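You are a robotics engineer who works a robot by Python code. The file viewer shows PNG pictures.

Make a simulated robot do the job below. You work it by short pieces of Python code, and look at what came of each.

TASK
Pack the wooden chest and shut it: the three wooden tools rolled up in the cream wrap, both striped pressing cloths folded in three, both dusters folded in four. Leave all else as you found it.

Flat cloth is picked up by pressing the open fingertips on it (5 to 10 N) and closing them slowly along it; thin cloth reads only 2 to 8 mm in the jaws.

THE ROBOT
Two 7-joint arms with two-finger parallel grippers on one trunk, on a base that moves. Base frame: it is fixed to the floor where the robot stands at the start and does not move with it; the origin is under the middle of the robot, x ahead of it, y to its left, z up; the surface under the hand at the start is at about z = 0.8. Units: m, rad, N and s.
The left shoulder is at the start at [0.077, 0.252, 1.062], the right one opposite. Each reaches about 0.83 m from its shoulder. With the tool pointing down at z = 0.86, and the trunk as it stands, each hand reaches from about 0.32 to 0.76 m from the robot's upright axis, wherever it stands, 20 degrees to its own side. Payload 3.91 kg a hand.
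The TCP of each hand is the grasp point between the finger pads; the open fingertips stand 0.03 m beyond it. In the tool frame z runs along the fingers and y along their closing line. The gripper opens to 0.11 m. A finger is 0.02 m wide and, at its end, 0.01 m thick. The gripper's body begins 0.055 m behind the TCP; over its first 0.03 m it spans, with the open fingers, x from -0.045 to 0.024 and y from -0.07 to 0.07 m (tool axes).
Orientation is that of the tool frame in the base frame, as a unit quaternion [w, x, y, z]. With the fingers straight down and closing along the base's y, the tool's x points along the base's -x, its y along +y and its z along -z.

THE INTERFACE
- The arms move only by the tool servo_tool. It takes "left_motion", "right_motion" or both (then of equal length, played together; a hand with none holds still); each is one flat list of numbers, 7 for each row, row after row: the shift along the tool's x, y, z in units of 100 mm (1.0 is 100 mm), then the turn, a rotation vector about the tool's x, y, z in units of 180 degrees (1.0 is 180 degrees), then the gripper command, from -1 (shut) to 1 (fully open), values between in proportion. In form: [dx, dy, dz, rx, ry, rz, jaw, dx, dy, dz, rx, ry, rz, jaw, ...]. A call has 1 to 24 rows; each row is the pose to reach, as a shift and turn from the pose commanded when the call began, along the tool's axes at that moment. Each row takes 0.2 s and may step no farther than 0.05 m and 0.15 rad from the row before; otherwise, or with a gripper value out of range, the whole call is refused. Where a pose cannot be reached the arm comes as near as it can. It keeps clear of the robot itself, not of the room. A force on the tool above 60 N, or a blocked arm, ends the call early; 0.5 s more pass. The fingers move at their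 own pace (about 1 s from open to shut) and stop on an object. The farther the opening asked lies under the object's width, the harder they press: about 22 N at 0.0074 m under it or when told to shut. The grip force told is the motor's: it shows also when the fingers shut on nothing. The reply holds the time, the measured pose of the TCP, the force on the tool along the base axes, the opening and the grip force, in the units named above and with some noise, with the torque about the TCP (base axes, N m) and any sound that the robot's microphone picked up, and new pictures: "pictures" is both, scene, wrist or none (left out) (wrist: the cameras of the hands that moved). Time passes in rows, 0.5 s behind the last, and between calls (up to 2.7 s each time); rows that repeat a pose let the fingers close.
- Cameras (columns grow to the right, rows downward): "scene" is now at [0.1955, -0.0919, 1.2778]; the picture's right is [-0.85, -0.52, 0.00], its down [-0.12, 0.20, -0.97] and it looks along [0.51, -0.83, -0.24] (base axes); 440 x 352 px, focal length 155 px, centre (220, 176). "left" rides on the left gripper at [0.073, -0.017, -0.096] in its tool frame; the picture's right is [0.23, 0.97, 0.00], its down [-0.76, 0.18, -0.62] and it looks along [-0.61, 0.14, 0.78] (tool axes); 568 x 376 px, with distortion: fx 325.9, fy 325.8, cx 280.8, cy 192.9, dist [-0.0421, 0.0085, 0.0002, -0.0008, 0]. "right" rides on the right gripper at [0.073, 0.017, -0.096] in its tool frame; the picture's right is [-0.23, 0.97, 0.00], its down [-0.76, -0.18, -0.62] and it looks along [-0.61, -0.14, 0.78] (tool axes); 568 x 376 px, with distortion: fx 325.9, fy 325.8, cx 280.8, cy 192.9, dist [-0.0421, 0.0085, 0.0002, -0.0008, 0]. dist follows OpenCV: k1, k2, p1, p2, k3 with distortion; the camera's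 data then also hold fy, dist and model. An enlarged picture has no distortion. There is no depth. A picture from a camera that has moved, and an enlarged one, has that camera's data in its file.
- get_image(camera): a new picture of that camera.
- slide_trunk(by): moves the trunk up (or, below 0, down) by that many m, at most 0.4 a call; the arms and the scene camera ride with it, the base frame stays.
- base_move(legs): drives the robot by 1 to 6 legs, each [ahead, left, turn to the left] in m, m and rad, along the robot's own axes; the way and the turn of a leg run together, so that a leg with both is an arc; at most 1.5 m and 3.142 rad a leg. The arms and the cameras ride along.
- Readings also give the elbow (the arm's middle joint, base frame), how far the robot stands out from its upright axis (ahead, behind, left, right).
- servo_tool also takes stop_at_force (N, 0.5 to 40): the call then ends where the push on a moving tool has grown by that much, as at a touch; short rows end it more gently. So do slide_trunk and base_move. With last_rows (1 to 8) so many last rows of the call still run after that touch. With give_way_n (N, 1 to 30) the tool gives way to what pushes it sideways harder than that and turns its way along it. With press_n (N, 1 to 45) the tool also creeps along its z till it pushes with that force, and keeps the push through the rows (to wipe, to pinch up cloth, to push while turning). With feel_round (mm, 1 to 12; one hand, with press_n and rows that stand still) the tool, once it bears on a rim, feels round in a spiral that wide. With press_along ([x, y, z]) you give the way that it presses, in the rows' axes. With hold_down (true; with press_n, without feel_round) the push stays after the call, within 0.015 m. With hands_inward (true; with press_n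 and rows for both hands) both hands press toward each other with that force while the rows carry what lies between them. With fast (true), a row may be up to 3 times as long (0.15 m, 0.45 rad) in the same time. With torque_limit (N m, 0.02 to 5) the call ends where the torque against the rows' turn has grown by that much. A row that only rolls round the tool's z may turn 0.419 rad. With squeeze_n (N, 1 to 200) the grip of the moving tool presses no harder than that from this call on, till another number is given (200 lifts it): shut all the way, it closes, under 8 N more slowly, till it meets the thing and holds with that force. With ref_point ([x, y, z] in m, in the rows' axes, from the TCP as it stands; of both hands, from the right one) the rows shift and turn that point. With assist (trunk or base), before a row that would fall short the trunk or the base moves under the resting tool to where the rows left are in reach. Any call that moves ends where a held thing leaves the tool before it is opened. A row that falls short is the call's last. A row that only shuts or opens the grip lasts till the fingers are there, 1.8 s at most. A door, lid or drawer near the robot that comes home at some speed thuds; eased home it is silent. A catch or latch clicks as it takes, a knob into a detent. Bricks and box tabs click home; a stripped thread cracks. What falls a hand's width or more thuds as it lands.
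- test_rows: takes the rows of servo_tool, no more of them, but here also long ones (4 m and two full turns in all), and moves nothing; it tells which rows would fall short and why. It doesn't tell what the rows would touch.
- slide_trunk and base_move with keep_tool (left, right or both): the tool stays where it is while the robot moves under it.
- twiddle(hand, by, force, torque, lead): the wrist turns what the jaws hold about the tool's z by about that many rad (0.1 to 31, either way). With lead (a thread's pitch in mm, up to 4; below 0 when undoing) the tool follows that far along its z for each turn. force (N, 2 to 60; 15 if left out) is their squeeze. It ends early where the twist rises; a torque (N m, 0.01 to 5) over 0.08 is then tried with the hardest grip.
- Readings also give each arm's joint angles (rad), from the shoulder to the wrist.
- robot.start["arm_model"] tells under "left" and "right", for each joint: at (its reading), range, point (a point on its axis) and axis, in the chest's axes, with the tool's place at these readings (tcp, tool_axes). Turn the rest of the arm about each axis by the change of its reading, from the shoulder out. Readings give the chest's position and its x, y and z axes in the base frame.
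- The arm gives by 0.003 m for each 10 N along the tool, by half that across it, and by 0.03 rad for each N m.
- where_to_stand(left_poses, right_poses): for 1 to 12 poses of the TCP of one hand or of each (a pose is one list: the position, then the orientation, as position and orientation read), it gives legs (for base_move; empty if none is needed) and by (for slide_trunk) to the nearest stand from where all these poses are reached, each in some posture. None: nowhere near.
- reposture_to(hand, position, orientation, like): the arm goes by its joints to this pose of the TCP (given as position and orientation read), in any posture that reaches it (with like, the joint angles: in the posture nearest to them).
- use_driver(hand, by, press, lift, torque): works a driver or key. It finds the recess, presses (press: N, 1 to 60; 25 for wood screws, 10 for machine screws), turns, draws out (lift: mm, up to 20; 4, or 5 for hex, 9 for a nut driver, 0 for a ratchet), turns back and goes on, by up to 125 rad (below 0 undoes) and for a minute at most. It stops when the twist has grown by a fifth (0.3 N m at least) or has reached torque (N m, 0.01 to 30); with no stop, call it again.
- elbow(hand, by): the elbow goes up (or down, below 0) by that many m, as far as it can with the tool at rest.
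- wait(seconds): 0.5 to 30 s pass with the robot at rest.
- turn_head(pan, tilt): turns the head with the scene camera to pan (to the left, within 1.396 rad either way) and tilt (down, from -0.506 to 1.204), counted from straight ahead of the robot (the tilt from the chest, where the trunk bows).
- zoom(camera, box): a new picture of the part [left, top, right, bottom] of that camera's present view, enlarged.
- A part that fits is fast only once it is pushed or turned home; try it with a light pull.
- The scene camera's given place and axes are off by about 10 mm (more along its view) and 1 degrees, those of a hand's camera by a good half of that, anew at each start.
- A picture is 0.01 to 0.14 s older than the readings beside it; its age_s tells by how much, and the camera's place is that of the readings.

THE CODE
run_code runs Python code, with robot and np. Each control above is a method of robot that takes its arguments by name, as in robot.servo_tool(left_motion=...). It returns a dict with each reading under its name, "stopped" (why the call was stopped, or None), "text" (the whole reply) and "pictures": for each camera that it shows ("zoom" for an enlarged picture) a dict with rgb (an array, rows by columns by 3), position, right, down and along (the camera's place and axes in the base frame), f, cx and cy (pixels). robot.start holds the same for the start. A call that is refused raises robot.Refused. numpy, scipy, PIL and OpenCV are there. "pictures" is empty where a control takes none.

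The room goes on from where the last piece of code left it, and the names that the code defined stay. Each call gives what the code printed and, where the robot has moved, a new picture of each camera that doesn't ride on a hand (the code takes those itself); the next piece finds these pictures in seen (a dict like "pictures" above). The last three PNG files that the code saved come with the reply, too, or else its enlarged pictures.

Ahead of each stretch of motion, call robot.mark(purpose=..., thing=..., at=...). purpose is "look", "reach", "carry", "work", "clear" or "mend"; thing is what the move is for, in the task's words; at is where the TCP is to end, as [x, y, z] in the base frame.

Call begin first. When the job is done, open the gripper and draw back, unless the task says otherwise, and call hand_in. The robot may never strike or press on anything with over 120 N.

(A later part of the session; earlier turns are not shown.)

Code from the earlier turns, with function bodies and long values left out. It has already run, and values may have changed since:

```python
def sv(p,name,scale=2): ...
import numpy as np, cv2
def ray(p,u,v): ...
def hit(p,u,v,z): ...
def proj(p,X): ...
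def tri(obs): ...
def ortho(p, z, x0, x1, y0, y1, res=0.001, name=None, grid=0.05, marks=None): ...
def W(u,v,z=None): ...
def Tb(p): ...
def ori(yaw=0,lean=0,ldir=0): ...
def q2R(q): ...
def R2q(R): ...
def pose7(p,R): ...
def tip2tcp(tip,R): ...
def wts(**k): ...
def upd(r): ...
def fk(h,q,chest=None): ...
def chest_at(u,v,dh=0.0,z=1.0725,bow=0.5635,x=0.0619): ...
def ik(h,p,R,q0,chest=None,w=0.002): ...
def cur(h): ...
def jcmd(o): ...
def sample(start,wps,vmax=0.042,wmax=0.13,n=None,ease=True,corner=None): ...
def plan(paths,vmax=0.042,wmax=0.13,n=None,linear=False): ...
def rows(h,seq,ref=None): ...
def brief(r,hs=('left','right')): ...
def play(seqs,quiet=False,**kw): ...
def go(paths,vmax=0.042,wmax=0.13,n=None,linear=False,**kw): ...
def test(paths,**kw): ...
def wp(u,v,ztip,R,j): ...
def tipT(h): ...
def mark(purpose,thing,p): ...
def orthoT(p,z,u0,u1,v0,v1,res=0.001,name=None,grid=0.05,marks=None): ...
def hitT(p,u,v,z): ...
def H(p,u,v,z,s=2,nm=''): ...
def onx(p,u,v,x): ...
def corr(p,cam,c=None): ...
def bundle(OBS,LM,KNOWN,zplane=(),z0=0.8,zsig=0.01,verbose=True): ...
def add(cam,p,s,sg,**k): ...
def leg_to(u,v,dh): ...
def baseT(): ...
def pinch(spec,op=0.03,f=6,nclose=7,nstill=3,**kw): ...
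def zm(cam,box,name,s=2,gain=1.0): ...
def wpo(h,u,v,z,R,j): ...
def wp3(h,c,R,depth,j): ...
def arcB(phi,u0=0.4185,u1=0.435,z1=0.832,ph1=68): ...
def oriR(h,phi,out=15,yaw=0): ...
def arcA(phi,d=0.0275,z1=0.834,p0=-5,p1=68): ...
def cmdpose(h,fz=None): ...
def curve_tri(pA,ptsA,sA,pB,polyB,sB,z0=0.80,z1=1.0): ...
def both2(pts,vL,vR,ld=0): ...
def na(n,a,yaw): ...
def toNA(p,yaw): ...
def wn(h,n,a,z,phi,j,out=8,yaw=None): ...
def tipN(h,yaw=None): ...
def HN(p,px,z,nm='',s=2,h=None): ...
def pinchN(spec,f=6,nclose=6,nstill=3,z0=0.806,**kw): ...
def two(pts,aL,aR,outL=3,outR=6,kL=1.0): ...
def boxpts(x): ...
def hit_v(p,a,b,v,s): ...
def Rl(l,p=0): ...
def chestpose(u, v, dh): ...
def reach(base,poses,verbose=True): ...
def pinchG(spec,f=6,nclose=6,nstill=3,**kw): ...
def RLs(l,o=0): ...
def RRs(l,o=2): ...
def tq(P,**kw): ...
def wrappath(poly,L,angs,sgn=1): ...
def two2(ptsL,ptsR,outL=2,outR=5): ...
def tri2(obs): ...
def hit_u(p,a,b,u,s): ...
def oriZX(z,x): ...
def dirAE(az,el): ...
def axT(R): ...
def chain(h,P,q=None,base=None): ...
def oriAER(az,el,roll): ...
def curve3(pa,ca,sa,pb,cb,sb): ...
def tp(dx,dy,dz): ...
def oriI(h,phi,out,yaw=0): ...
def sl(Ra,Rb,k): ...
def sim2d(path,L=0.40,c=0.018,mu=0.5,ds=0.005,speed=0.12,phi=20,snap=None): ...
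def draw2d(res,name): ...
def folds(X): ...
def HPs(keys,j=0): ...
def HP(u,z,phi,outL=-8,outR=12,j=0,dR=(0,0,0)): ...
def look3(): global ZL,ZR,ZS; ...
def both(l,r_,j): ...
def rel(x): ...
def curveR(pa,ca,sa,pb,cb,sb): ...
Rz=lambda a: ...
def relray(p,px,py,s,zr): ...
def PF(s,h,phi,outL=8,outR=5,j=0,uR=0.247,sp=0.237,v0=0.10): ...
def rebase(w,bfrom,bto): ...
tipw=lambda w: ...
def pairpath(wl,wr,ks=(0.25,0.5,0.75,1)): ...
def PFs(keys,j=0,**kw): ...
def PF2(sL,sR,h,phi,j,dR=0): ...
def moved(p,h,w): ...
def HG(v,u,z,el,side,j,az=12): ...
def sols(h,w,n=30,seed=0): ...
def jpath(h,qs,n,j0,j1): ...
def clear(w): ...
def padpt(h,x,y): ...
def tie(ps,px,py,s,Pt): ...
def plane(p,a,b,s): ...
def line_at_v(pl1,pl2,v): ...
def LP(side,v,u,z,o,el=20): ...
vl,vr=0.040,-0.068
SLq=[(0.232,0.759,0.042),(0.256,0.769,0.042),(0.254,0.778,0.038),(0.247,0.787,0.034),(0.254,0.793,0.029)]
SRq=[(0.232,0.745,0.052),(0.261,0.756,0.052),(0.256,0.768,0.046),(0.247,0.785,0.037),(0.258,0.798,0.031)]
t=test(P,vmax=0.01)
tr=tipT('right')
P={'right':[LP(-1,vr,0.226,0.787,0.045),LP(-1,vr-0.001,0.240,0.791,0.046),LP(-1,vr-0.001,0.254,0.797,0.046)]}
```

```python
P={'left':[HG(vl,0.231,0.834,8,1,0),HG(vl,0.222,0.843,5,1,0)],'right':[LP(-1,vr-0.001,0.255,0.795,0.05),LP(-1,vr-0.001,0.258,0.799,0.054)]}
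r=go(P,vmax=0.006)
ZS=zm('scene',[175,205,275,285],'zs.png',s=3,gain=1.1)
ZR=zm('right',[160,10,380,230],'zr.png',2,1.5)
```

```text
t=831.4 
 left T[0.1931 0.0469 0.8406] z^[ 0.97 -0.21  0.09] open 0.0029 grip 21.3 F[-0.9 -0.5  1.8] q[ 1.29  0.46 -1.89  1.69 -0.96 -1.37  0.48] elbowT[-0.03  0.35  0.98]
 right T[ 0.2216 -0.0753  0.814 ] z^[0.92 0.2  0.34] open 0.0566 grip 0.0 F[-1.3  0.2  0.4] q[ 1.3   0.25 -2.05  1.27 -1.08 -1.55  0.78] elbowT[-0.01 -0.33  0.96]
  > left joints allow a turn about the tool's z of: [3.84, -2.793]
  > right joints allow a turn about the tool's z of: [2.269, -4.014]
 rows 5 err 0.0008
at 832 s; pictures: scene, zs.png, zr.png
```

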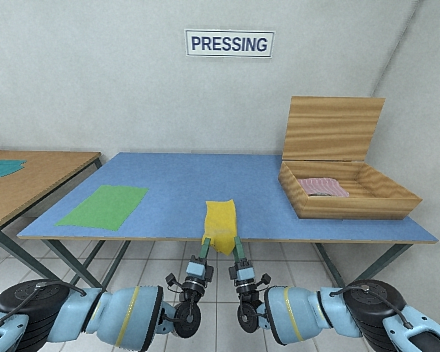

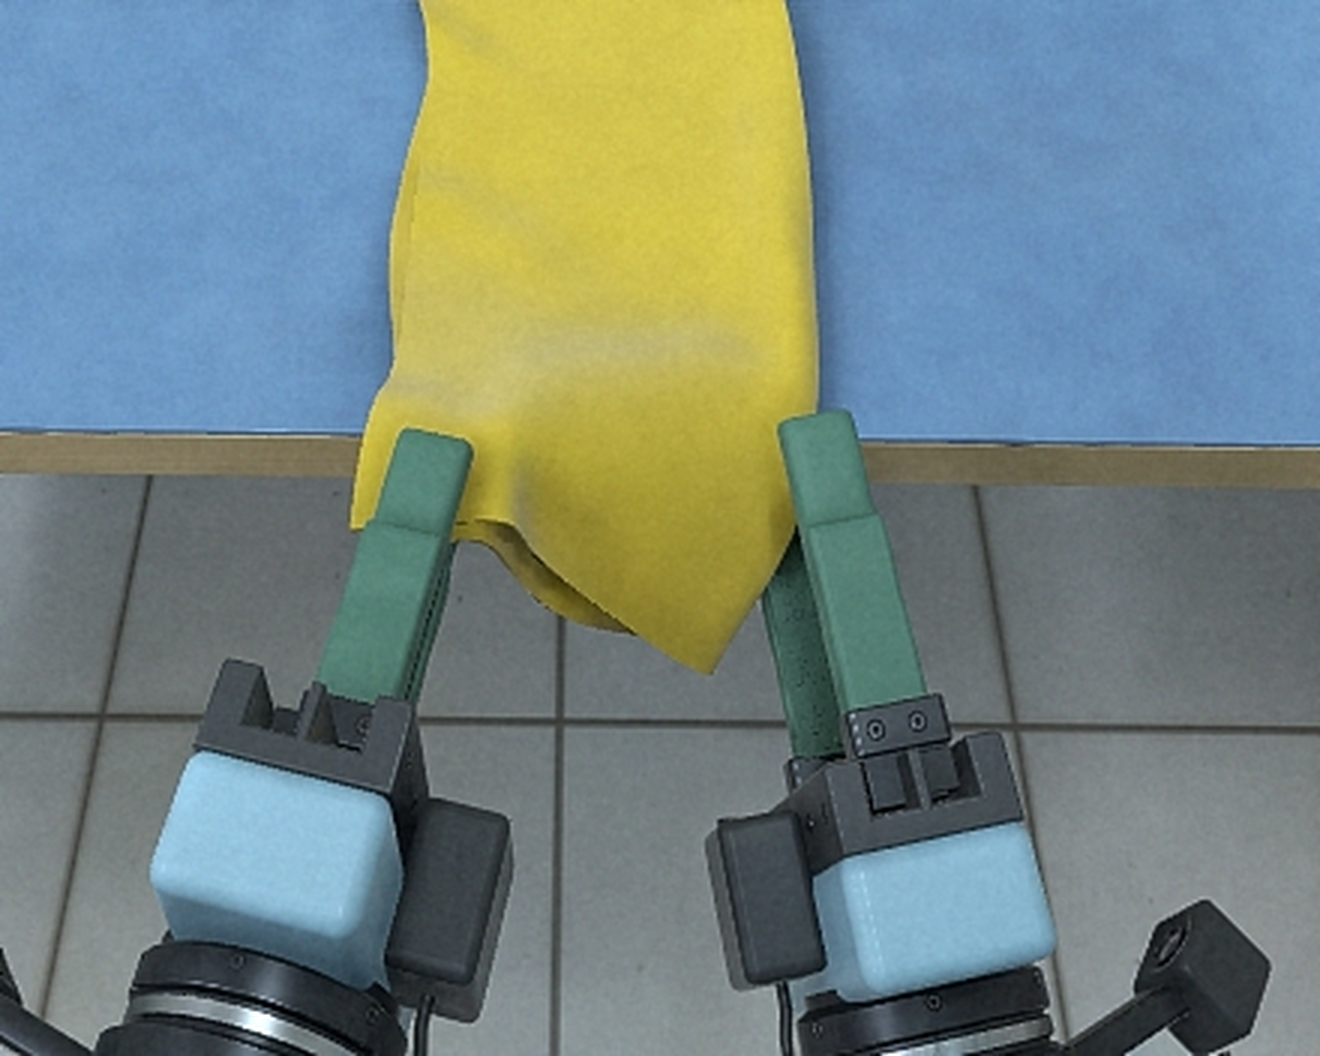

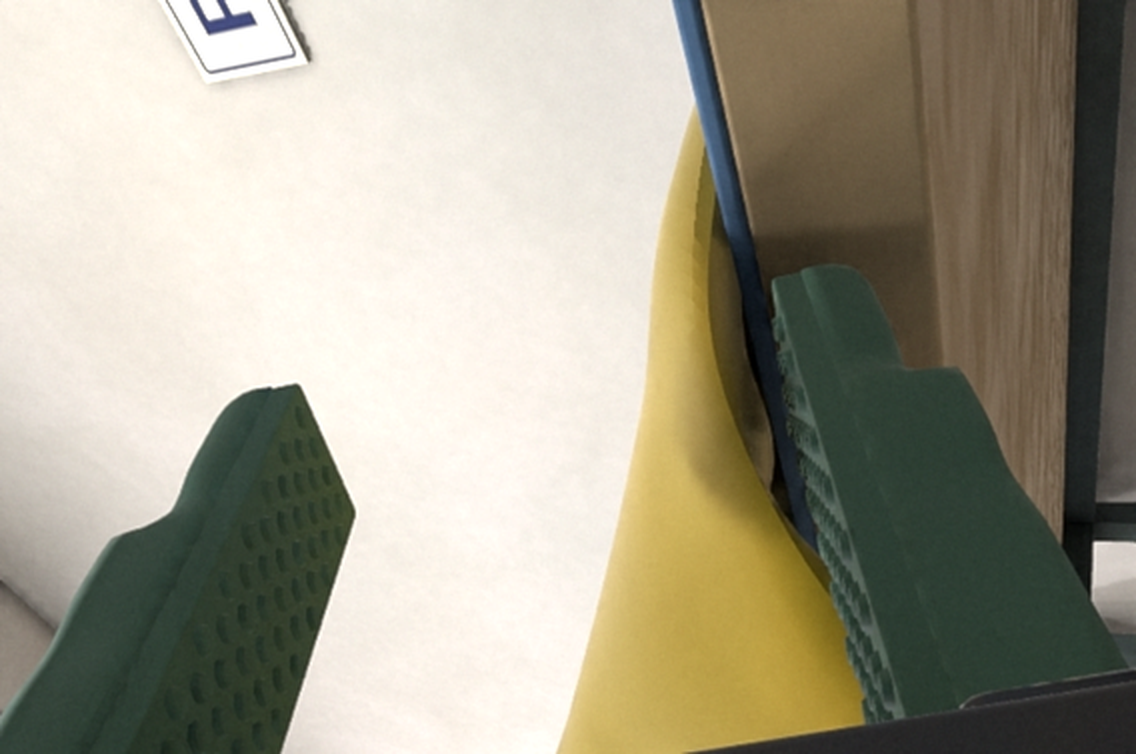

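```python
ZL=zm('left',[0,0,568,376],'zl.png',2,1.1)
ZR=zm('right',[0,0,568,376],'zr.png',2,1.5)
```

```text
at 832 s; pictures: zl.png, zr.png
```

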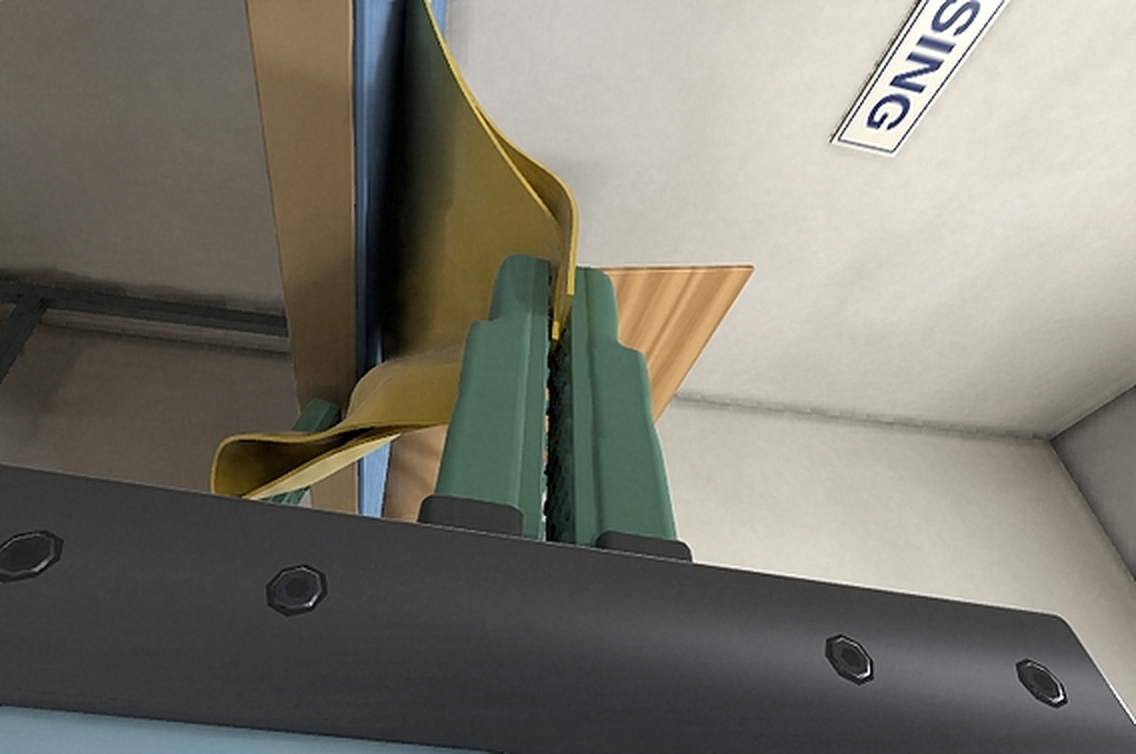

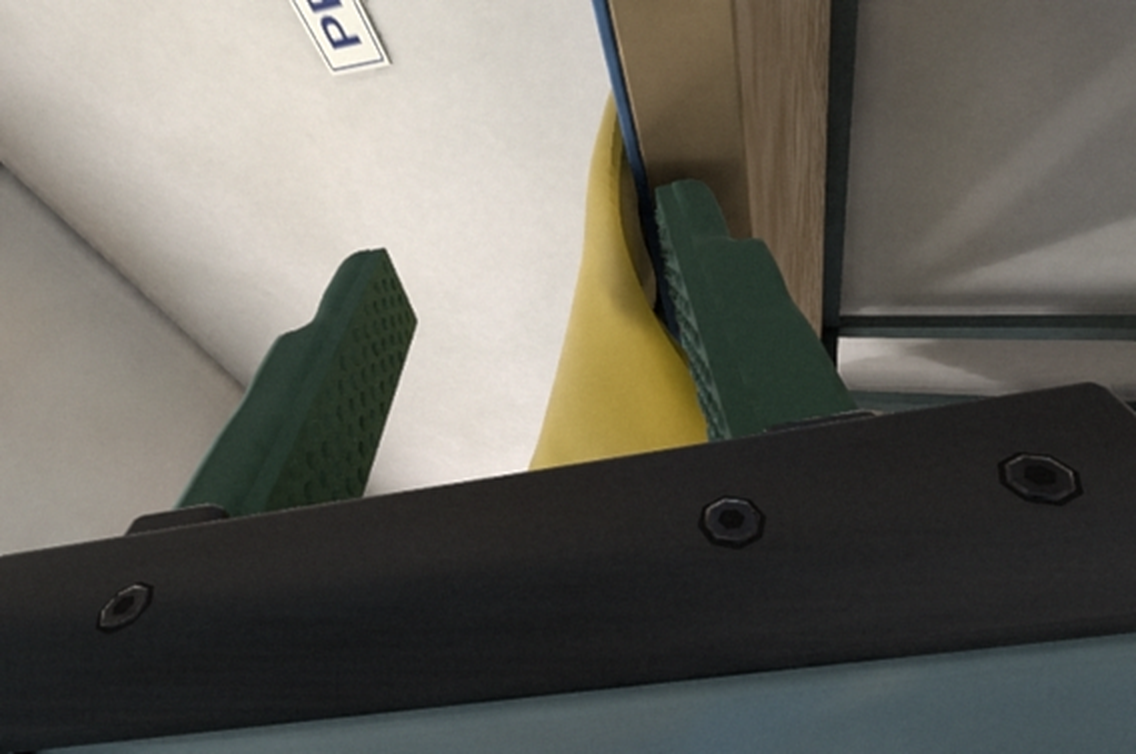

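```python
RLu=oriR('left',38,20); RRu=oriAER(18,0,0); tr=tipT('right'); Rc=cur('right')[1]
P={'left':[HG(vl,0.226,0.852,2,1,0),wp(0.255,0.04,0.93,oriR('left',62,16),0),wp(0.30,0.035,1.02,RLu,0)],
   'right':[wp(0.225,-0.09,0.822,Rc,0.05),wp(0.185,-0.085,0.86,sl(Rc,RRu,0.5),0.04),wp(0.19,-0.04,0.925,RRu,0.035)]}
t=test(P,vmax=0.025,wmax=0.12); chain('left',P['left']); chain('right',P['right']); print([round(clear(w),3) for w in P['right']])
if 'every row' in t['text']:
    mark('mend','yellow duster',P['left'][-1][0])
    r=go(P,vmax=0.025,wmax=0.12)
```

```text
N 15 every row is in reach
left [ 1.32  0.47 -1.87  1.75 -0.88 -1.34  0.43] 0.0 elb [-0.03  0.36  0.98] wr [0.01 0.09 0.84]
left [ 1.7   0.6  -1.75  2.04  0.08 -1.13  0.13] 0.0 elb [0.01 0.4  1.1 ] wr [0.07 0.1  1.03]
left [ 1.89  0.56 -1.46  1.76  1.04 -1.08 -0.4 ] 0.0 elb [0.03 0.38 1.16] wr [0.17 0.11 1.18]
right [ 1.29  0.32 -2.08  1.37 -1.12 -1.6   0.76] 0.0 elb [-0.02 -0.35  0.96] wr [ 0.02 -0.13  0.75]
right [ 1.27  0.47 -1.94  1.8  -1.02 -1.53  1.22] 0.0 elb [-0.03 -0.4   0.97] wr [-0.03 -0.13  0.83]
right [ 1.28  0.52 -1.7   2.04 -0.78 -1.31  1.69] 0.0 elb [-0.03 -0.41  0.98] wr [-0.02 -0.11  0.93]
[np.float64(0.023), np.float64(0.076), np.float64(0.125)]
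t=835.1 
 left T[0.2832 0.0449 1.0413] z^[ 0.58 -0.34 -0.74] open 0.0029 grip 21.2 F[-1.6  1.6  2.4] q[ 1.97  0.56 -1.57  1.76  1.08 -1.01 -0.35] elbowT[0.03 0.38 1.18]
 right T[ 0.16   -0.0483  0.9245] z^[0.95 0.3  0.  ] open 0.0346 grip 0.0 F[-0.8 -0.4  0.4] q[ 1.3   0.51 -1.73  2.04 -0.78 -1.33  1.71] elbowT[-0.02 -0.41  0.98]
  > left joints allow a turn about the tool's z of: [3.142, -4.363]
  > right joints allow a turn about the tool's z of: [2.443, -5.411]
 rows 15 err 0.0018
at 835 s; pictures: scene
```

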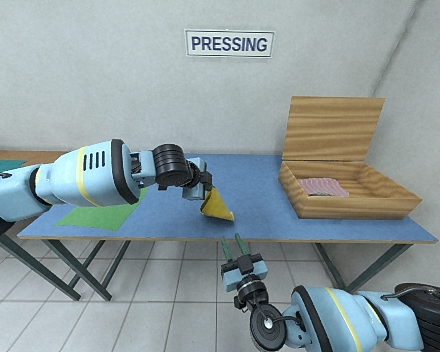

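```python
ZS=zm('scene',[170,140,280,250],'zs.png',s=3,gain=1.1)
ZL=zm('left',[0,0,568,376],'zl.png',2,1.0)
ZR=zm('right',[0,0,568,376],'zr.png',2,1.2)
```

```text
at 835 s; pictures: zs.png, zl.png, zr.png
```

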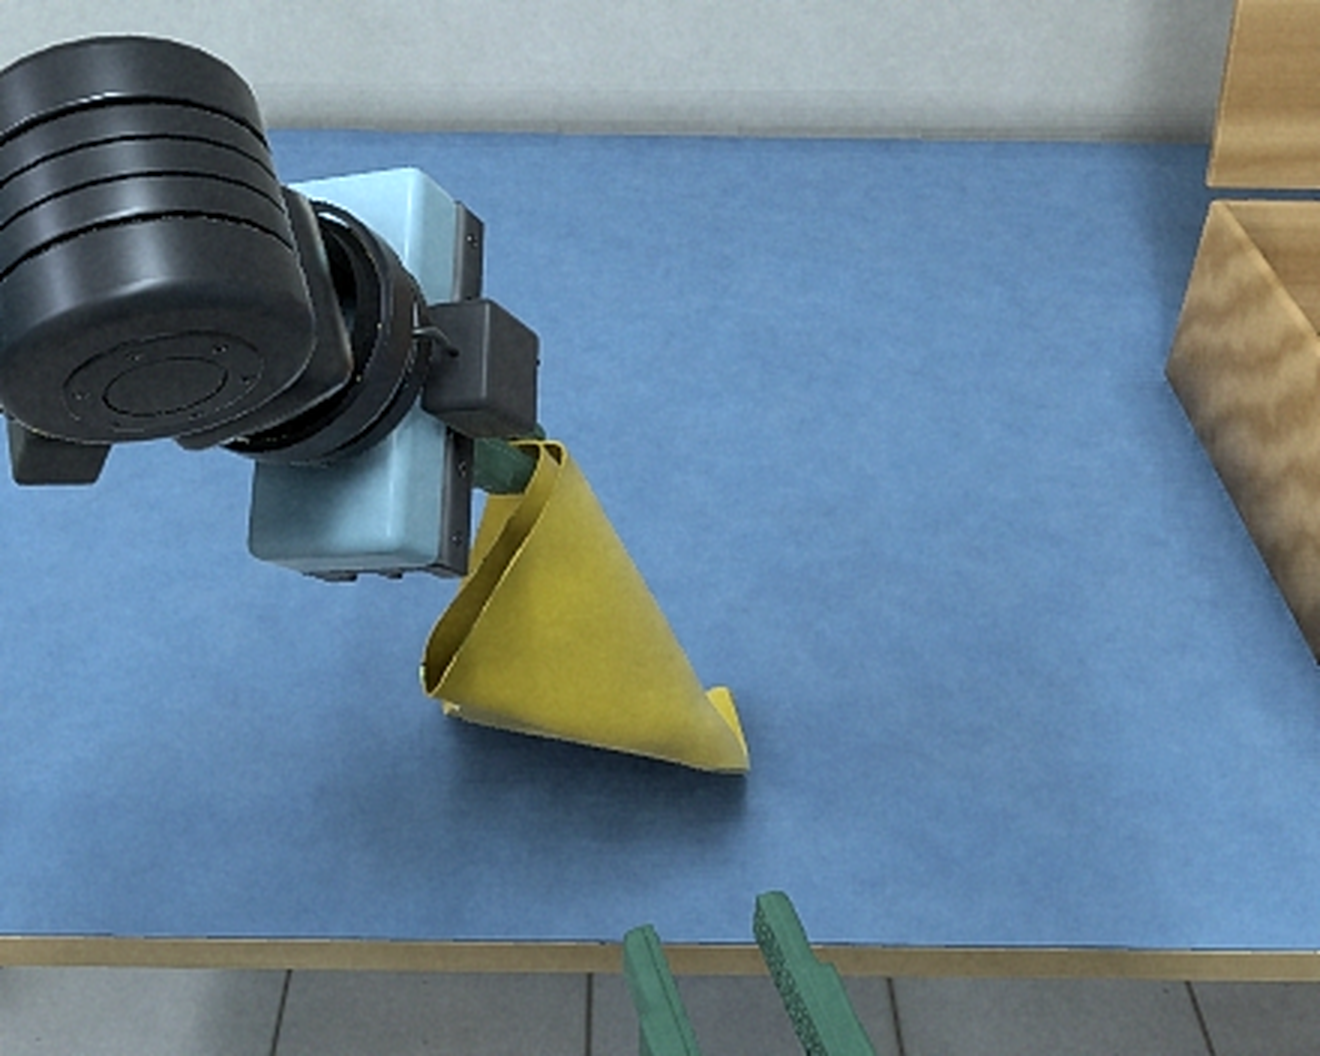

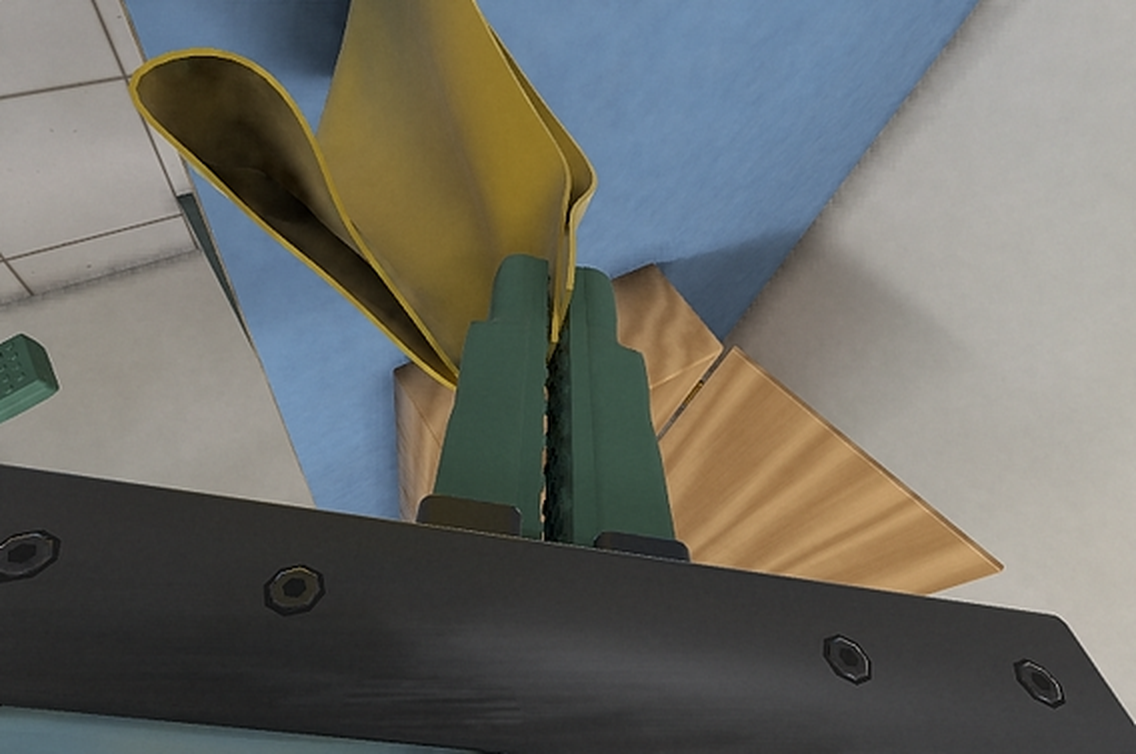

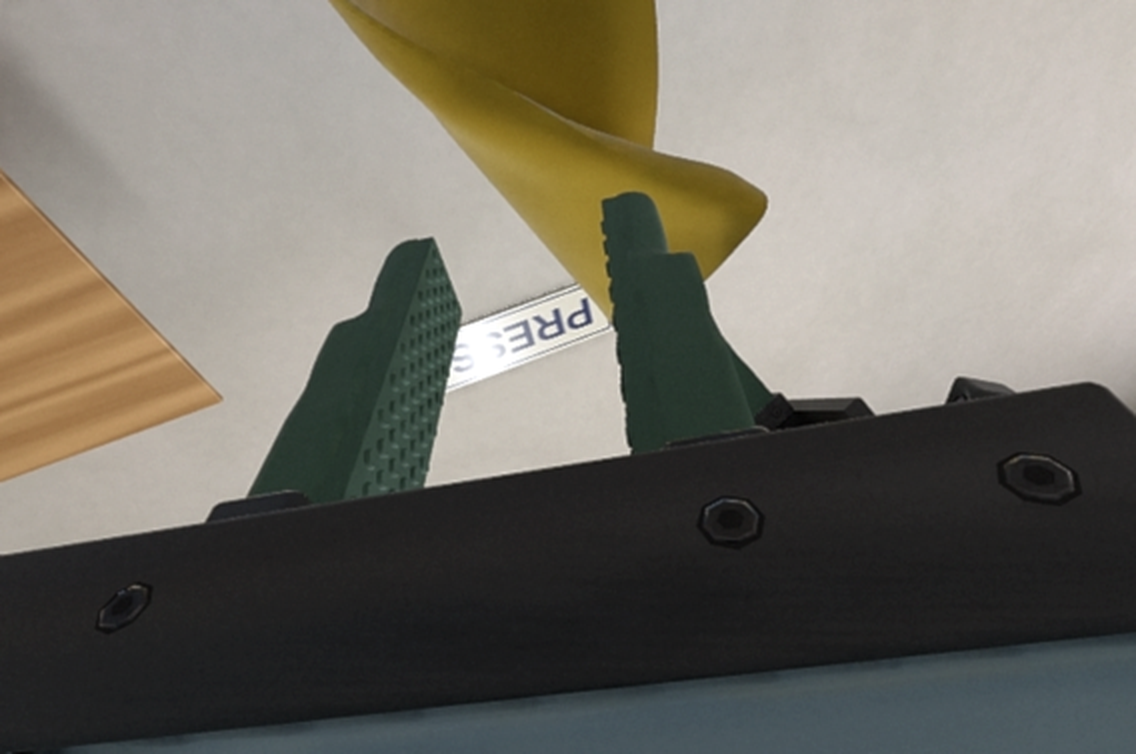

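```python
F1,e=tri2([(ZS,432,696,3),(ZL,133,80,2)]); print('F1',F1,e,*tri2([(ZS,432,696,3),(ZR,766,200,2)]))
print('outer edge'); curve3(ZS,[(460,650),(490,590),(525,530),(555,475)],3,ZL,[(133,90),(150,120),(230,190),(320,270),(400,345),(455,388)],2)
print('fold'); curve3(ZR,[(730,175),(650,150),(560,115),(470,70),(400,38)],2,ZS,[(432,696),(470,715),(560,738),(680,765),(748,768)],3)
print(tipT('left'))
```

```text
F1 [0.2411 0.061  0.9631] [0.0017, 0.0017] [0.2465 0.0572 0.9616] [0.0037, 0.0037]
outer edge
   (array([0.2477, 0.0502, 0.9809]), [0.0001, 0.0001])
   (array([0.2578, 0.0403, 0.9993]), [0.0001, 0.0001])
   (array([0.2684, 0.0288, 1.0175]), [0.0001, 0.0001])
   (array([0.2781, 0.02  , 1.0275]), [0.005, 0.005])
fold
   (array([0.2457, 0.0399, 0.9482]), [0.0001, 0.0001])
   (array([0.2508, 0.016 , 0.9339]), [0.0001, 0.0001])
   (array([ 0.2586, -0.0076,  0.9177]), [0.0002, 0.0002])
   (array([ 0.2681, -0.0284,  0.9006]), [0.0001, 0.0001])
   (array([ 0.2775, -0.0441,  0.8889]), [0.0, 0.0])
[0.30056876 0.03454261 1.01909223]
at 835 s; pictures: none, as the robot has not moved
```

```python
RLv=oriR('left',18,25,58); RRv=oriAER(12,-12,0)
P={'left':[wp(0.31,0.025,1.085,sl(RLu,RLv,0.3),0),wp(0.32,0.01,1.13,RLv,0)],'right':[wp(0.19,-0.045,0.99,sl(RRu,RRv,0.5),0.035),wp(0.205,-0.045,1.055,RRv,0.04)]}
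t=test(P,vmax=0.025,wmax=0.11); chain('left',P['left']); chain('right',P['right'])
if 'every row' in t['text']:
    mark('mend','yellow duster',P['left'][-1][0])
    r=go(P,vmax=0.025,wmax=0.11)
```

```text
N 10 every row is in reach
left [ 2.09  0.45 -1.51  1.66  1.16 -1.22 -0.09] 0.0 elb [0.04 0.35 1.22] wr [0.18 0.07 1.25]
left [ 2.19  0.19 -1.47  1.32  1.26 -1.54  0.47] 0.0 elb [0.06 0.27 1.25] wr [0.21 0.01 1.32]
right [ 1.41  0.52 -1.62  2.23 -0.47 -1.46  1.52] 0.0 elb [ 0.   -0.41  1.02] wr [-0.02 -0.1   1.01]
right [ 1.55  0.46 -1.45  2.28 -0.12 -1.6   1.39] 0.0 elb [ 0.03 -0.39  1.06] wr [-0.01 -0.09  1.1 ]
t=838.2 
 left T[0.3051 0.0104 1.1563] z^[ 0.51  0.01 -0.86] open 0.0029 grip 21.0 F[0.3 2.7 0.3] q[ 2.18  0.2  -1.46  1.32  1.26 -1.55  0.47] elbowT[0.06 0.27 1.25]
 right T[ 0.1762 -0.0511  1.0612] z^[ 0.96  0.21 -0.21] open 0.0395 grip 0.0 F[-1.  -0.1  0.4] q[ 1.54  0.47 -1.45  2.28 -0.13 -1.59  1.38] elbowT[ 0.03 -0.39  1.05]
  > left joints allow a turn about the tool's z of: [3.491, -2.618]
  > right joints allow a turn about the tool's z of: [2.618, -5.76]
 rows 10 err 0.0010
at 839 s; pictures: scene
```

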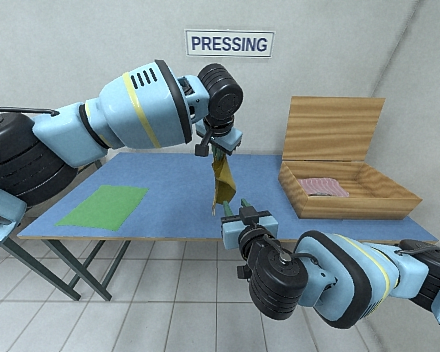

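```python
ZS=zm('scene',[170,130,280,250],'zs.png',s=3,gain=1.1)
ZL=zm('left',[0,0,568,376],'zl.png',2,1.0)
ZR=zm('right',[0,0,568,376],'zr.png',2,1.2)
```

```text
at 840 s; pictures: zs.png, zl.png, zr.png
```

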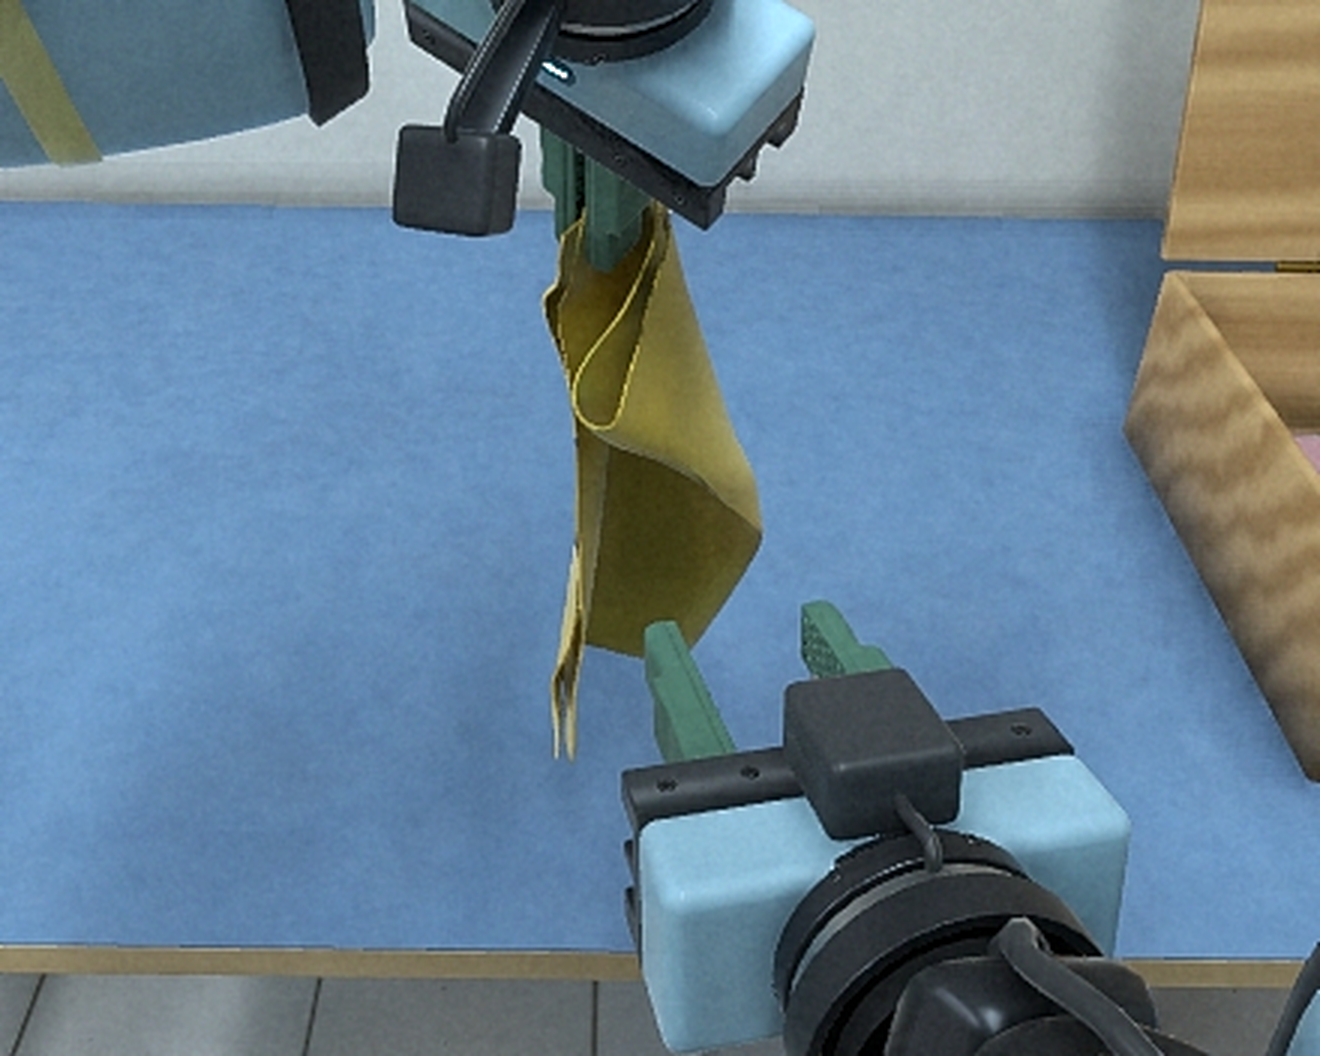

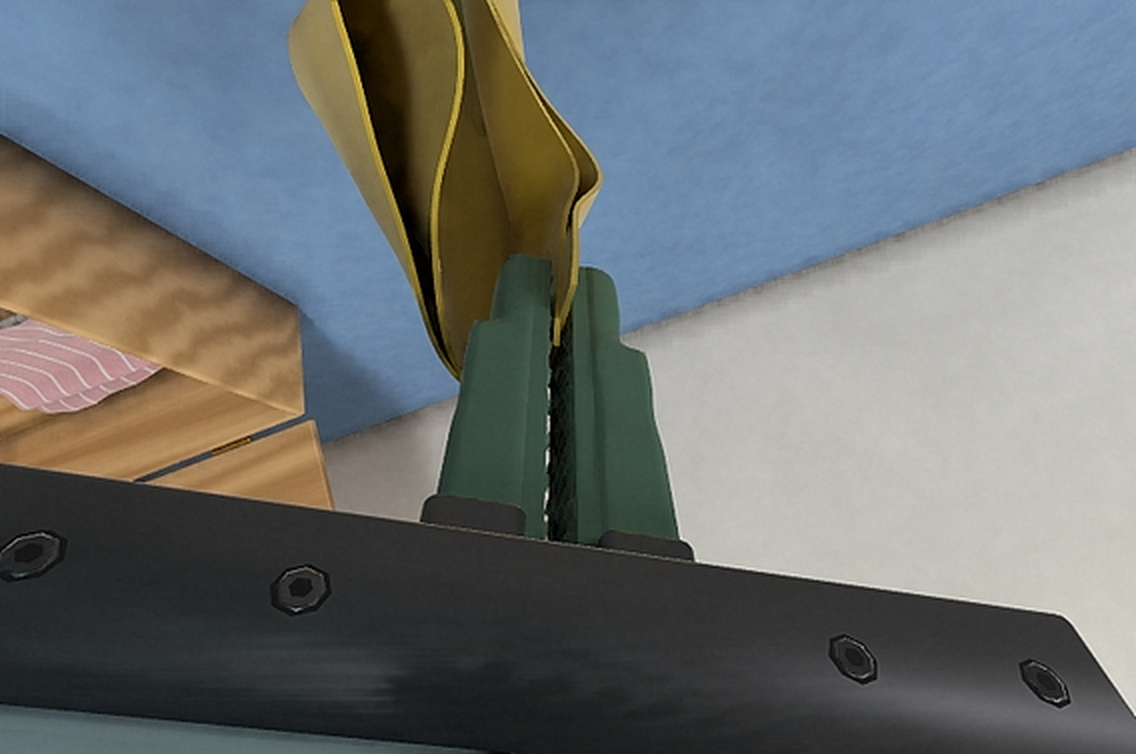

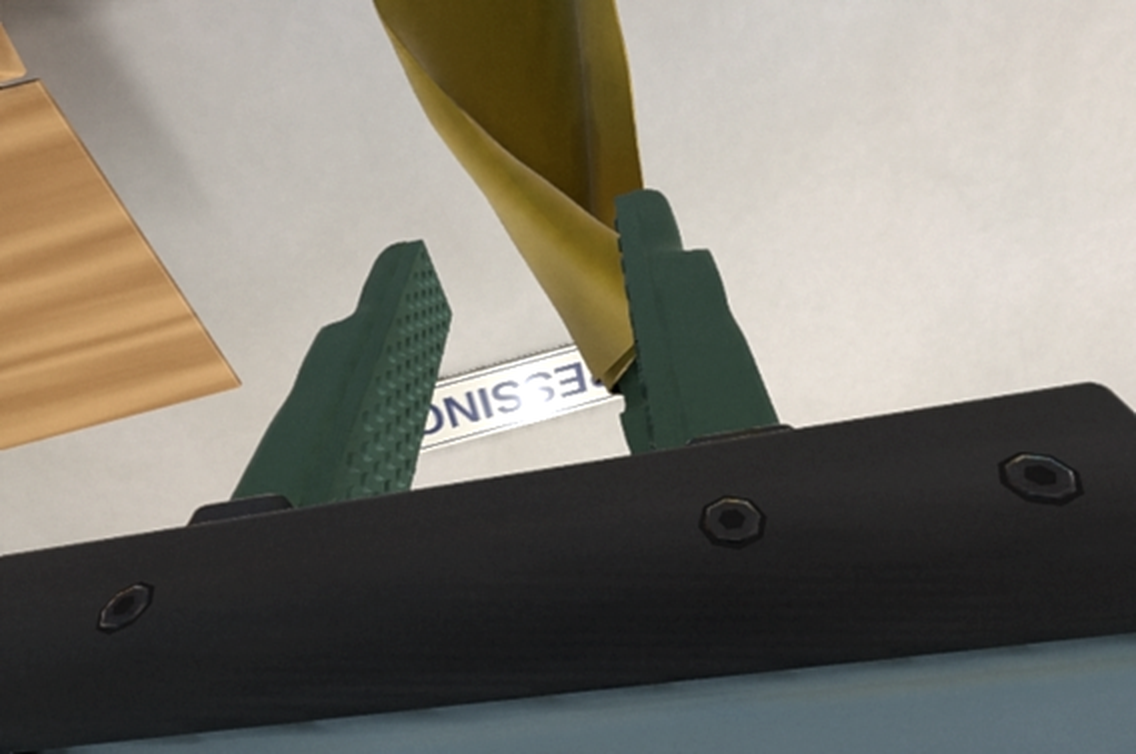

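```python
import linecache, inspect
for k,v in list(linecache.cache.items()):
    if k.startswith('code') :
        src=''.join(v[2])
        for nm in ['def go(','def wp(','def tipT(','def mark(','def brief(','def wpo(','def pinchG(','def HG(','def LP(','def PF(','def PFs(','def PF2(','def test(','def chain(','def look3(']:
            if nm in src:
                i=src.index(nm); j=src.find('\n',i)
                lines=src[i:].split('\n'); out=[lines[0]]
                for l in lines[1:]:
                    if l.startswith(' ') : out.append(l)
                    else: break
                print('#',k); print('\n'.join(out))
ZS=zm('scene',(150,90,350,250),'zs.png',3)
ZL=zm('left',(0,0,568,376),'zl.png',2)
ZR=zm('right',(0,0,568,376),'zr.png',2)
print(tipT('left'),tipT('right'))
```

```text
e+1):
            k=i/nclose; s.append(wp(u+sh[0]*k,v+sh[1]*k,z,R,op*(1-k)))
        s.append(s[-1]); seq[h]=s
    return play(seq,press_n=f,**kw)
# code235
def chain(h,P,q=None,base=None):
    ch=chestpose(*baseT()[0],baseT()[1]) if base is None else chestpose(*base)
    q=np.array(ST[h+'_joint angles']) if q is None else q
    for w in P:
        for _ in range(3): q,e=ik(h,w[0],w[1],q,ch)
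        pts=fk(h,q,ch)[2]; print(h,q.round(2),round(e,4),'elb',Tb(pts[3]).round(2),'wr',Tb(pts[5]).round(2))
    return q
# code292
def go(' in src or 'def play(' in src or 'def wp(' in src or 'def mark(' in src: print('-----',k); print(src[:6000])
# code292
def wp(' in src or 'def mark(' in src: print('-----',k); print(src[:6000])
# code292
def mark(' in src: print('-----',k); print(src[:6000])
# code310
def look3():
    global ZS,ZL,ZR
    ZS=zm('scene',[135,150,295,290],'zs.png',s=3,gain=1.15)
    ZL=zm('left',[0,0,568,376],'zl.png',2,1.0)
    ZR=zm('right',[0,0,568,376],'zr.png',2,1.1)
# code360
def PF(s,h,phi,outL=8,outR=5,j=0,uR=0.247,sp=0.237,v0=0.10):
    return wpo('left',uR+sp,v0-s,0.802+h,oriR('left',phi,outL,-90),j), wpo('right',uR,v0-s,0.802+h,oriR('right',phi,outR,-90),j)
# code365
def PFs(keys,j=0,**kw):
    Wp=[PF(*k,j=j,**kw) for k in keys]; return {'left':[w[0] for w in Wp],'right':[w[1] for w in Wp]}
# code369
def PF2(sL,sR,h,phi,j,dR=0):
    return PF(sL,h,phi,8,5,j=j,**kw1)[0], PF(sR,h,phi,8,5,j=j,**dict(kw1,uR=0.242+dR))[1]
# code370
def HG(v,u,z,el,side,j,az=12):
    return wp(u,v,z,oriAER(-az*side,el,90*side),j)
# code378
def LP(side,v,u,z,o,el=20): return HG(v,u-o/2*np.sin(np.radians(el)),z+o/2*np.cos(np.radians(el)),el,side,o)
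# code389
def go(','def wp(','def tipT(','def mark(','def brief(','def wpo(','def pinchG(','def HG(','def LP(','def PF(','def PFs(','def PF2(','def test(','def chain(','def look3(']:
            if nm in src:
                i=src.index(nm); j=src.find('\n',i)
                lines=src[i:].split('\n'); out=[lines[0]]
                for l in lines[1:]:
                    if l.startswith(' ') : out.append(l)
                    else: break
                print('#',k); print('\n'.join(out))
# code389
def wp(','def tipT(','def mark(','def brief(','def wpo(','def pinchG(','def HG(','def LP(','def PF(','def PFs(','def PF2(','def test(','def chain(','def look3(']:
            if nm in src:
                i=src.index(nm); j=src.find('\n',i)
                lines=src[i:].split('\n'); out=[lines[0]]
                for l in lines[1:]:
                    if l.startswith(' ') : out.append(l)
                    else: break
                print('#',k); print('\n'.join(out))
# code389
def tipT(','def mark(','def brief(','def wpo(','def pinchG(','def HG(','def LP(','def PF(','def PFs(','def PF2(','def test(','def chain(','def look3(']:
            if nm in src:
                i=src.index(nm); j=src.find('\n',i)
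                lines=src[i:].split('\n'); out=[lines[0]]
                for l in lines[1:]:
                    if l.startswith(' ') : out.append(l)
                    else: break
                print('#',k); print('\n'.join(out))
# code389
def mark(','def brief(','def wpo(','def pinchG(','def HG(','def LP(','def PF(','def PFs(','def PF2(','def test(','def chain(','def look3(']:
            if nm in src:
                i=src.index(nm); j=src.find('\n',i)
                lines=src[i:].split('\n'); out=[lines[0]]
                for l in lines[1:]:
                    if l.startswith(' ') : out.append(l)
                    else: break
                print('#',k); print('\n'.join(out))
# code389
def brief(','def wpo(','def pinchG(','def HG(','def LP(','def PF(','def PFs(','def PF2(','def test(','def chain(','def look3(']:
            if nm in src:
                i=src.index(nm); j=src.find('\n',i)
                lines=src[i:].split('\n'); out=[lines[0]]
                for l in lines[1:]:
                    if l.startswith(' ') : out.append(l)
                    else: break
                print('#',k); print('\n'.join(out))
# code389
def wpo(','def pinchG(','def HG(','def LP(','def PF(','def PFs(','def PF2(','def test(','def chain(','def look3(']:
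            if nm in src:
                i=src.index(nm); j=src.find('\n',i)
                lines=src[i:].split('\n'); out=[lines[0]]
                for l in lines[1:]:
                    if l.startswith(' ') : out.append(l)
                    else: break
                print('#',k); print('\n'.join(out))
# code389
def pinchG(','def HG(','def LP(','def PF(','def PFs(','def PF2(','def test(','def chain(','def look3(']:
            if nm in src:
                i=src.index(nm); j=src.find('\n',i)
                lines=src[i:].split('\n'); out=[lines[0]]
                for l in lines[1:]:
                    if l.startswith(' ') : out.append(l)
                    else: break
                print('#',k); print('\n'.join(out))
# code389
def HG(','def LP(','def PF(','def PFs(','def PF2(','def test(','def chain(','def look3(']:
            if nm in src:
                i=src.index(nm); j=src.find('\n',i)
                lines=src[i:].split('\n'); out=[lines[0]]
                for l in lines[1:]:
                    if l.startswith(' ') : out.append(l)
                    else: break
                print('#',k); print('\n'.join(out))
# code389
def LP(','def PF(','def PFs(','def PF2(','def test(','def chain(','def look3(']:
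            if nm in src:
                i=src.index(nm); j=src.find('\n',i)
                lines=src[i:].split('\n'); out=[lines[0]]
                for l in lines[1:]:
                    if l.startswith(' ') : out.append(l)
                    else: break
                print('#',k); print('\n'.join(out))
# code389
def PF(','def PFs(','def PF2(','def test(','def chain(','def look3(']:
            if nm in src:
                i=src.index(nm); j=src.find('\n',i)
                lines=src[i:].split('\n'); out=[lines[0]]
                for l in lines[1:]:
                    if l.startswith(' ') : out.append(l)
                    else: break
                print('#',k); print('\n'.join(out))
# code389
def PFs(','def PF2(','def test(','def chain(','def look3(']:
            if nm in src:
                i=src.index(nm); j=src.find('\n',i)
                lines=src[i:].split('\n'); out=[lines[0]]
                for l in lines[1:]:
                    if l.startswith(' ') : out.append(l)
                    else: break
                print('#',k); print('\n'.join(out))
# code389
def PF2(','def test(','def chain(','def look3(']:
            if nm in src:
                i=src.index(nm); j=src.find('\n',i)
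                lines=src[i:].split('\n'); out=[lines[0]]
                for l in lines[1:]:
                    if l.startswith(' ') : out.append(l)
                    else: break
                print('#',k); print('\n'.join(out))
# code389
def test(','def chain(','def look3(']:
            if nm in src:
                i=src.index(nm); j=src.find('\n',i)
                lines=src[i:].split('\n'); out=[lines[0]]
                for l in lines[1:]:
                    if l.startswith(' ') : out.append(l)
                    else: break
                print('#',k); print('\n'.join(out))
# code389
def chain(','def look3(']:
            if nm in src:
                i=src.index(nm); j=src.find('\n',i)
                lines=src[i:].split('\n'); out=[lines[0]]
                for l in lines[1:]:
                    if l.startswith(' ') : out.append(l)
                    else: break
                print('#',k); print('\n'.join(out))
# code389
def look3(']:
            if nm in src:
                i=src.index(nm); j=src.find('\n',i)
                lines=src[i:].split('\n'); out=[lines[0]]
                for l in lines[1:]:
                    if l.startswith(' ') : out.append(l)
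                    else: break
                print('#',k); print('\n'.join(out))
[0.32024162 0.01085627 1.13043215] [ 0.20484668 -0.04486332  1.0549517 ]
at 840 s; pictures: zs.png, zl.png, zr.png
```

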